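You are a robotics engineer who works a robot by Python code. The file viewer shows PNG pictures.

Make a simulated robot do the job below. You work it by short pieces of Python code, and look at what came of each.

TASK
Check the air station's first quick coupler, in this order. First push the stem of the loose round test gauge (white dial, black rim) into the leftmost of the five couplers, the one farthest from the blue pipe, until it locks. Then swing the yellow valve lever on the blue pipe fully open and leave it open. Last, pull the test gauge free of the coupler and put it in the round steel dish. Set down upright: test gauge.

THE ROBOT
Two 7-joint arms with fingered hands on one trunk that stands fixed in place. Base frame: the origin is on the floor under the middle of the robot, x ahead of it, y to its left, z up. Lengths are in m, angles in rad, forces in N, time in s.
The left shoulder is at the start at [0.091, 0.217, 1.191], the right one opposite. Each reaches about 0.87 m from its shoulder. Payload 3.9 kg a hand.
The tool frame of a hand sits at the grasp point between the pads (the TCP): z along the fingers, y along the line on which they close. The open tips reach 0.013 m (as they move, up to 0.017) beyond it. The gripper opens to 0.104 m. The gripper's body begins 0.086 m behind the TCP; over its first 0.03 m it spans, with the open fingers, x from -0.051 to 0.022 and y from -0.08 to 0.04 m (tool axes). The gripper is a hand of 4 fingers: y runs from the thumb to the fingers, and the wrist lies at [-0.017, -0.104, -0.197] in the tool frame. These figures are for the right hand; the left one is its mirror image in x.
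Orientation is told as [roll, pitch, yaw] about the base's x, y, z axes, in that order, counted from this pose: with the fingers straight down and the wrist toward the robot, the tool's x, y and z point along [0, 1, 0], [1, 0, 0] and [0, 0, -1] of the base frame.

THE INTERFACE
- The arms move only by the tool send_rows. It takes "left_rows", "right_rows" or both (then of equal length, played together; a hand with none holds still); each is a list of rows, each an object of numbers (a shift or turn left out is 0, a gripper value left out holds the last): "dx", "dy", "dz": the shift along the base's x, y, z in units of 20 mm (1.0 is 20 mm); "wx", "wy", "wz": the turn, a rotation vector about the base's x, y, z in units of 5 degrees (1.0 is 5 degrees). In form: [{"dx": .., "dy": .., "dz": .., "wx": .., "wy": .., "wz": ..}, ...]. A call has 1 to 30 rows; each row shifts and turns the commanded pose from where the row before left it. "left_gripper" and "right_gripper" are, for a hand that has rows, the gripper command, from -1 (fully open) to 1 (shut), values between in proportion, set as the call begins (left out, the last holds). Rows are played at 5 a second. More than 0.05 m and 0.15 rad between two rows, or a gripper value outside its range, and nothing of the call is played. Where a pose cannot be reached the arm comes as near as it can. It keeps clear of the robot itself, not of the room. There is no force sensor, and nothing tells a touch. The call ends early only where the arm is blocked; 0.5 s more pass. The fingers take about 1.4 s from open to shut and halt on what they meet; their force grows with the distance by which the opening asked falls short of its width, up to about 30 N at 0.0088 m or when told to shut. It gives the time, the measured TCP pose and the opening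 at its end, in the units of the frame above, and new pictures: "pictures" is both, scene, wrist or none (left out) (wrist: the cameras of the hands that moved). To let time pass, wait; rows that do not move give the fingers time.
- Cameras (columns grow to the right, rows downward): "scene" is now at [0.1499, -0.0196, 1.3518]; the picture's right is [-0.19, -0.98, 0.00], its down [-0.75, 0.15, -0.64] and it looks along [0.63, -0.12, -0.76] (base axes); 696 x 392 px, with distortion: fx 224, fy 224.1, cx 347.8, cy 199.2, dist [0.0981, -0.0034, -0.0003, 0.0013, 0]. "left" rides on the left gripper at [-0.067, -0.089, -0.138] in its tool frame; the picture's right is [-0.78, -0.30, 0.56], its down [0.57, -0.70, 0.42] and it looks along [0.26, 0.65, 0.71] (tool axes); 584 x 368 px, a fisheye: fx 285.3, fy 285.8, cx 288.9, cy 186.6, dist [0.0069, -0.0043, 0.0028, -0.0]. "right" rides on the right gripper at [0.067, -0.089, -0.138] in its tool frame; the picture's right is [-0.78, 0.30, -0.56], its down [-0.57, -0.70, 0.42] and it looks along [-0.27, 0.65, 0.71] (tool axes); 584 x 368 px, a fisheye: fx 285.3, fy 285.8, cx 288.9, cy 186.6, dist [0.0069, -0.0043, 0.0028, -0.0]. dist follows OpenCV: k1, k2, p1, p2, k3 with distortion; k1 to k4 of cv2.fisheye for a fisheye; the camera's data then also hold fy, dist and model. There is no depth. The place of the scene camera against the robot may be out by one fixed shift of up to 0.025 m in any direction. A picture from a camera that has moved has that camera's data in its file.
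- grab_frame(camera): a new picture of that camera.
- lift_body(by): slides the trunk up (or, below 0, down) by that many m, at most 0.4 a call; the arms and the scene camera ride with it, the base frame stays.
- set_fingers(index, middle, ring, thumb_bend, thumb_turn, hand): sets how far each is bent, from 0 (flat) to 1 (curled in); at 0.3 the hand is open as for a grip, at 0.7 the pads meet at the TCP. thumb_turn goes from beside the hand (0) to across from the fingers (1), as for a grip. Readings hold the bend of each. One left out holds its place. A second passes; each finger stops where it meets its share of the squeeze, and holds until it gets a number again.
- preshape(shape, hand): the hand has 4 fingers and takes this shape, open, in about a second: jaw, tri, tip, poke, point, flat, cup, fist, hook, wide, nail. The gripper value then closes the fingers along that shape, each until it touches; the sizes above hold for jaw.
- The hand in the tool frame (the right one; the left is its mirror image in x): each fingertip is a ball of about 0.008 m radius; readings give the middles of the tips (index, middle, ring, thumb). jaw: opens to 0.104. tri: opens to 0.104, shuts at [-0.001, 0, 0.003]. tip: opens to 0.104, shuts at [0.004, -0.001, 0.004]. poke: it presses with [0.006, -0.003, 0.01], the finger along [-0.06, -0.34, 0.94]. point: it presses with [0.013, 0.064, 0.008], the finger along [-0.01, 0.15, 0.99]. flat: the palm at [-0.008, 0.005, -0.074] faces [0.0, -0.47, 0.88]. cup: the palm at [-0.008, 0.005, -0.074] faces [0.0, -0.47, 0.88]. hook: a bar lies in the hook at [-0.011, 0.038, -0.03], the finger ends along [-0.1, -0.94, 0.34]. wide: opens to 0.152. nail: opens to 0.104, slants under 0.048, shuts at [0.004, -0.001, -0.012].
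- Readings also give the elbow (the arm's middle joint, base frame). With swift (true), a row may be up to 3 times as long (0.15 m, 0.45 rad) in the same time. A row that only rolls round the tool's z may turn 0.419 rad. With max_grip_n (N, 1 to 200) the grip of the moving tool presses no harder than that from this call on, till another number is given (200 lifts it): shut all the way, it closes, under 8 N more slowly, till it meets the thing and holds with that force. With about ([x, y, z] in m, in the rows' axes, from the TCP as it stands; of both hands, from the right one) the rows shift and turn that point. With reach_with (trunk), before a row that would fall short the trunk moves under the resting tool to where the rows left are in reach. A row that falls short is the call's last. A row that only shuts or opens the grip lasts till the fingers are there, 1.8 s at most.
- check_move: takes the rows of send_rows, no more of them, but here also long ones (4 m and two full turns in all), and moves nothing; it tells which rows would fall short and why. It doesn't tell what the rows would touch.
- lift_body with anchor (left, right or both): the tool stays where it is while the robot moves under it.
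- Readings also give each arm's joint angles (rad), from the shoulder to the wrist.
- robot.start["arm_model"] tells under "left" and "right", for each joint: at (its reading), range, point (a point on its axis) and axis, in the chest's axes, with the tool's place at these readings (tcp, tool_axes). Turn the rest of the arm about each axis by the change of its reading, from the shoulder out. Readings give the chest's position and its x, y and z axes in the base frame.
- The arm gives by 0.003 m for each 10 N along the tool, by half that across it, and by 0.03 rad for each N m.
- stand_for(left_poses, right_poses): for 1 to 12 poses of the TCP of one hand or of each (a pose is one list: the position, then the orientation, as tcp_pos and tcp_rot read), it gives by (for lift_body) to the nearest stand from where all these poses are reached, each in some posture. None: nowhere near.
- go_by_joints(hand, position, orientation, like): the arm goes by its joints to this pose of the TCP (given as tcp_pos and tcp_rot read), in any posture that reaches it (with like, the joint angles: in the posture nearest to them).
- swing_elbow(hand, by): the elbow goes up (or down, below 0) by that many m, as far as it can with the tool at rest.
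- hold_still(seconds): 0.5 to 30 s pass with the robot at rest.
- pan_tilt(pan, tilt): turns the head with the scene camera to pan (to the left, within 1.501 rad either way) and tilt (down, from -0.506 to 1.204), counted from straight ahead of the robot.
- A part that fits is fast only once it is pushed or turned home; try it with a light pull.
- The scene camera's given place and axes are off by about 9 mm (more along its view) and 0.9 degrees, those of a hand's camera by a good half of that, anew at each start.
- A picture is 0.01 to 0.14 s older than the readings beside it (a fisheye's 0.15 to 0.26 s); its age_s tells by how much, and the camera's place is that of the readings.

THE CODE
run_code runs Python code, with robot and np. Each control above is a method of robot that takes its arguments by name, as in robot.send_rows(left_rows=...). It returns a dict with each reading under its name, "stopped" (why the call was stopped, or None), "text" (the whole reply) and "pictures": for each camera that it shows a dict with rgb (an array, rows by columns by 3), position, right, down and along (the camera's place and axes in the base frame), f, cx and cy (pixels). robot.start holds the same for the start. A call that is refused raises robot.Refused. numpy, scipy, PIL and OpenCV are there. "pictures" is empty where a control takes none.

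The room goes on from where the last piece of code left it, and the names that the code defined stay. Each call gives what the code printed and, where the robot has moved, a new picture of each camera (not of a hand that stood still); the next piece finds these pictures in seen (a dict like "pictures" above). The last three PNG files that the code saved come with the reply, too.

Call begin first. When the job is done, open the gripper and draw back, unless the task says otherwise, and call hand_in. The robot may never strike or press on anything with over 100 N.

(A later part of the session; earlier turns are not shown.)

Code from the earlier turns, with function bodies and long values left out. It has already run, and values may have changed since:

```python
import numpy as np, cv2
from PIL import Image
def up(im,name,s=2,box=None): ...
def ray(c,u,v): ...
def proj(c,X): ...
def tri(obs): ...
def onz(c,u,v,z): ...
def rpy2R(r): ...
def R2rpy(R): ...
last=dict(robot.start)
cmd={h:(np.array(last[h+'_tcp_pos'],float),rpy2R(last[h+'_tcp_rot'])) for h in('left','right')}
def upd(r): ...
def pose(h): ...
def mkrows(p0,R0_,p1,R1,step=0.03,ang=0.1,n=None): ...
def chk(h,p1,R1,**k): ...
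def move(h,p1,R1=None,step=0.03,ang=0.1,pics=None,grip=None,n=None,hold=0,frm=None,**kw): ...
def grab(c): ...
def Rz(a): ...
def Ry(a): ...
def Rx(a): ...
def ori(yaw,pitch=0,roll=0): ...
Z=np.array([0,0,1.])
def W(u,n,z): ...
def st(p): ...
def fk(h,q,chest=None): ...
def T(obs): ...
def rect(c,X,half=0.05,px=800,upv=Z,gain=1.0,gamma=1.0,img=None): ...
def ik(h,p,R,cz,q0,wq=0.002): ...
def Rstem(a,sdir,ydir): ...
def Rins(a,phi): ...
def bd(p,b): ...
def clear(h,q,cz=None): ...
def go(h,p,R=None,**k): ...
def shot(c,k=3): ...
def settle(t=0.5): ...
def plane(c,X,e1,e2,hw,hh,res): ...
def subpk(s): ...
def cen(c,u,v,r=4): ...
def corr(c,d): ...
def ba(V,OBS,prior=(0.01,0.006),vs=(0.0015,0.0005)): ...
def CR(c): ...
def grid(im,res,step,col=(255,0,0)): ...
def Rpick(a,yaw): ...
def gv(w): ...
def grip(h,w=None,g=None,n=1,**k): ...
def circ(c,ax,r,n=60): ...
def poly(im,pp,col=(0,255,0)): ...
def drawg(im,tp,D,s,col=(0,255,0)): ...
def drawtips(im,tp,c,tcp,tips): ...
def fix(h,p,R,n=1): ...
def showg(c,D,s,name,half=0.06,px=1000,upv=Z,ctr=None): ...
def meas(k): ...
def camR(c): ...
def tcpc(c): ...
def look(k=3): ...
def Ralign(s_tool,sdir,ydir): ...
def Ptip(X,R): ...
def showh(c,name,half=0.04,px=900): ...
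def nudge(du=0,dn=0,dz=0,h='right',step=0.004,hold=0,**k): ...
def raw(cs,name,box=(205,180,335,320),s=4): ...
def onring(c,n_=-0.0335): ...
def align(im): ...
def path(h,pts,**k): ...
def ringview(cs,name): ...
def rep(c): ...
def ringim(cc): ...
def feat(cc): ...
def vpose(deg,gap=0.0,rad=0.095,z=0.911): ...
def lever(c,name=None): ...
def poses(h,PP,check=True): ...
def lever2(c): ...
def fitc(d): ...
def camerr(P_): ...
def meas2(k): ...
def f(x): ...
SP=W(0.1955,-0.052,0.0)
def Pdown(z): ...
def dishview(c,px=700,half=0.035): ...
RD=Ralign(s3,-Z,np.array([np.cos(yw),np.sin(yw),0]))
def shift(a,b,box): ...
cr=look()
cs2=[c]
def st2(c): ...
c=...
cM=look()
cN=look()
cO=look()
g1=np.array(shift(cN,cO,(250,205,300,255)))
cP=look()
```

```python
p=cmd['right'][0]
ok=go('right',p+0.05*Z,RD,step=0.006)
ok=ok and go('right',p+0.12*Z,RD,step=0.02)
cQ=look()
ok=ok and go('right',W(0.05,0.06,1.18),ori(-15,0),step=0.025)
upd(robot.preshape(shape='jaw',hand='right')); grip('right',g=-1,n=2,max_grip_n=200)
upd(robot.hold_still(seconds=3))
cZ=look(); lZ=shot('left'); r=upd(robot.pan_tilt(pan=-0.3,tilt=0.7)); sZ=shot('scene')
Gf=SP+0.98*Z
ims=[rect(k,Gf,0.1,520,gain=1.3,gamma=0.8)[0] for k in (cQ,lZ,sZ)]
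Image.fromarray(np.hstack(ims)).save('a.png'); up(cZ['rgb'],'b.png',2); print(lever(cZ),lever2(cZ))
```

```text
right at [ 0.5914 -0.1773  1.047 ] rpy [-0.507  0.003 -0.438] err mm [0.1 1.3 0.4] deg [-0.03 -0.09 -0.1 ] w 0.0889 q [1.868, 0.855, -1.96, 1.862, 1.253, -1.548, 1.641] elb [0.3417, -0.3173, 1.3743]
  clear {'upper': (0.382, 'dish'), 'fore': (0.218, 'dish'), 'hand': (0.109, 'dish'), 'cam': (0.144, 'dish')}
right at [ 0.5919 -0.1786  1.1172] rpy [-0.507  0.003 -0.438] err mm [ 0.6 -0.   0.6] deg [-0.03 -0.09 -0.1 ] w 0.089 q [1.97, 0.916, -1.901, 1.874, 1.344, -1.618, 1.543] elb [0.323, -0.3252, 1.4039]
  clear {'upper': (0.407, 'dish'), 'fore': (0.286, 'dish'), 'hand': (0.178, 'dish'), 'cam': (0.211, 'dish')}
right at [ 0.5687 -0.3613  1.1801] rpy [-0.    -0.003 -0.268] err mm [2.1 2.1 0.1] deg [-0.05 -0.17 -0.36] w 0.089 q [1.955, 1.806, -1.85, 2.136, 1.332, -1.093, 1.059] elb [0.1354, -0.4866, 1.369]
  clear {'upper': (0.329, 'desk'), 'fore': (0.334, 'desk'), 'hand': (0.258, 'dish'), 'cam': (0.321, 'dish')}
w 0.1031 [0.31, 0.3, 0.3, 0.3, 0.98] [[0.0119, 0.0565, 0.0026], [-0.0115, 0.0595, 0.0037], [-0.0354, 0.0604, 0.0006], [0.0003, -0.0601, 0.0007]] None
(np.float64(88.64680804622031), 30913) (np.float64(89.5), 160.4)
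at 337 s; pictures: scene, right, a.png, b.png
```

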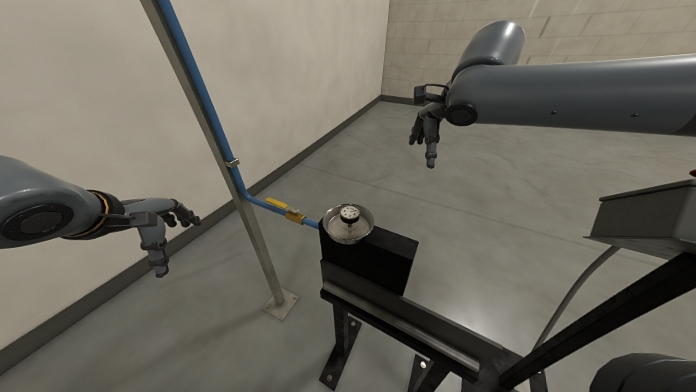

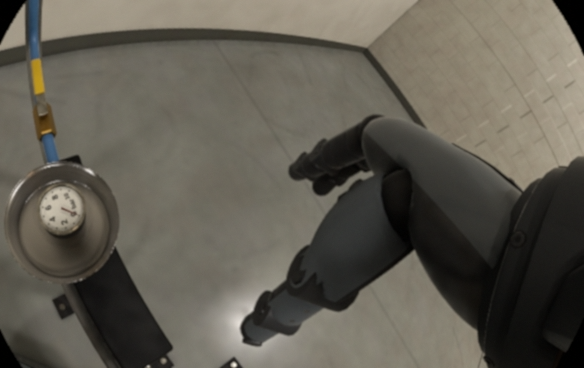

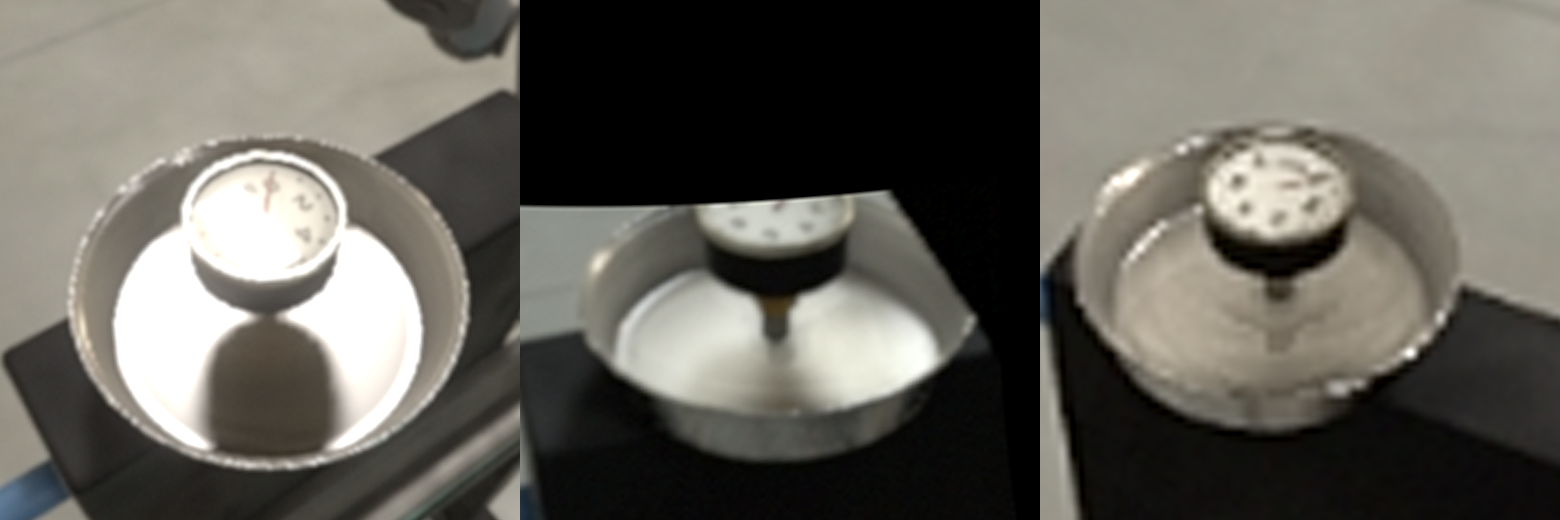

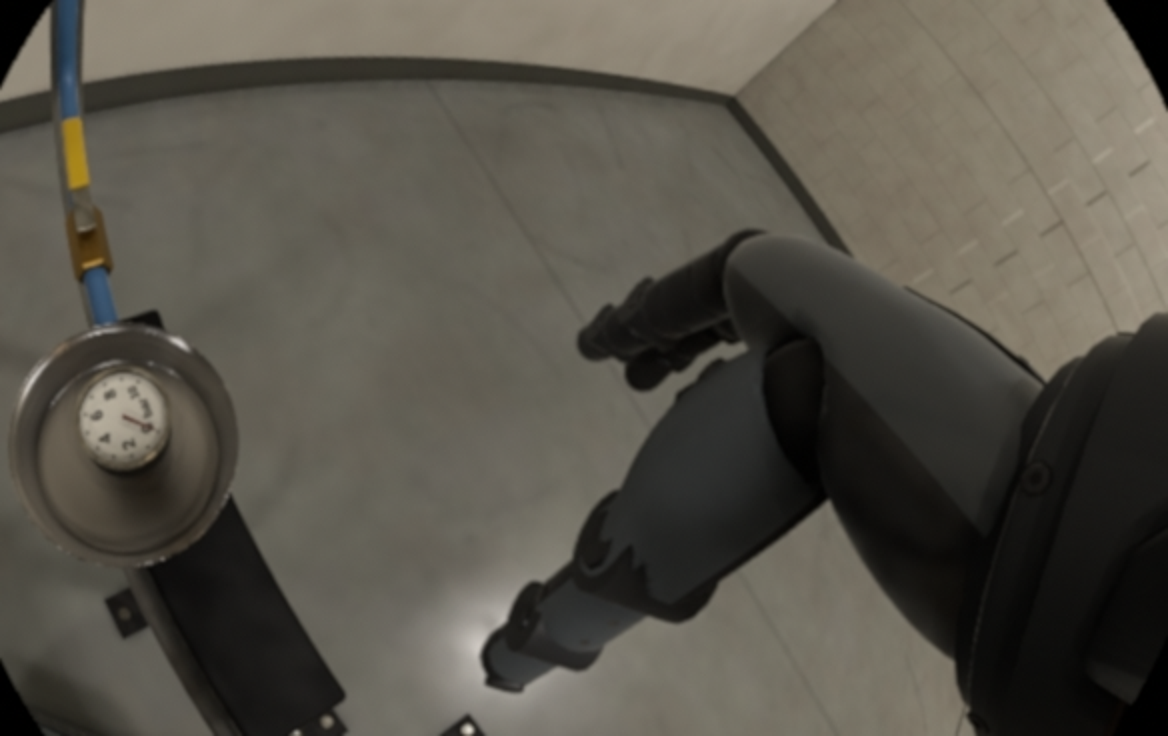

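Request:
hand_in()

```text
Handed in.
```

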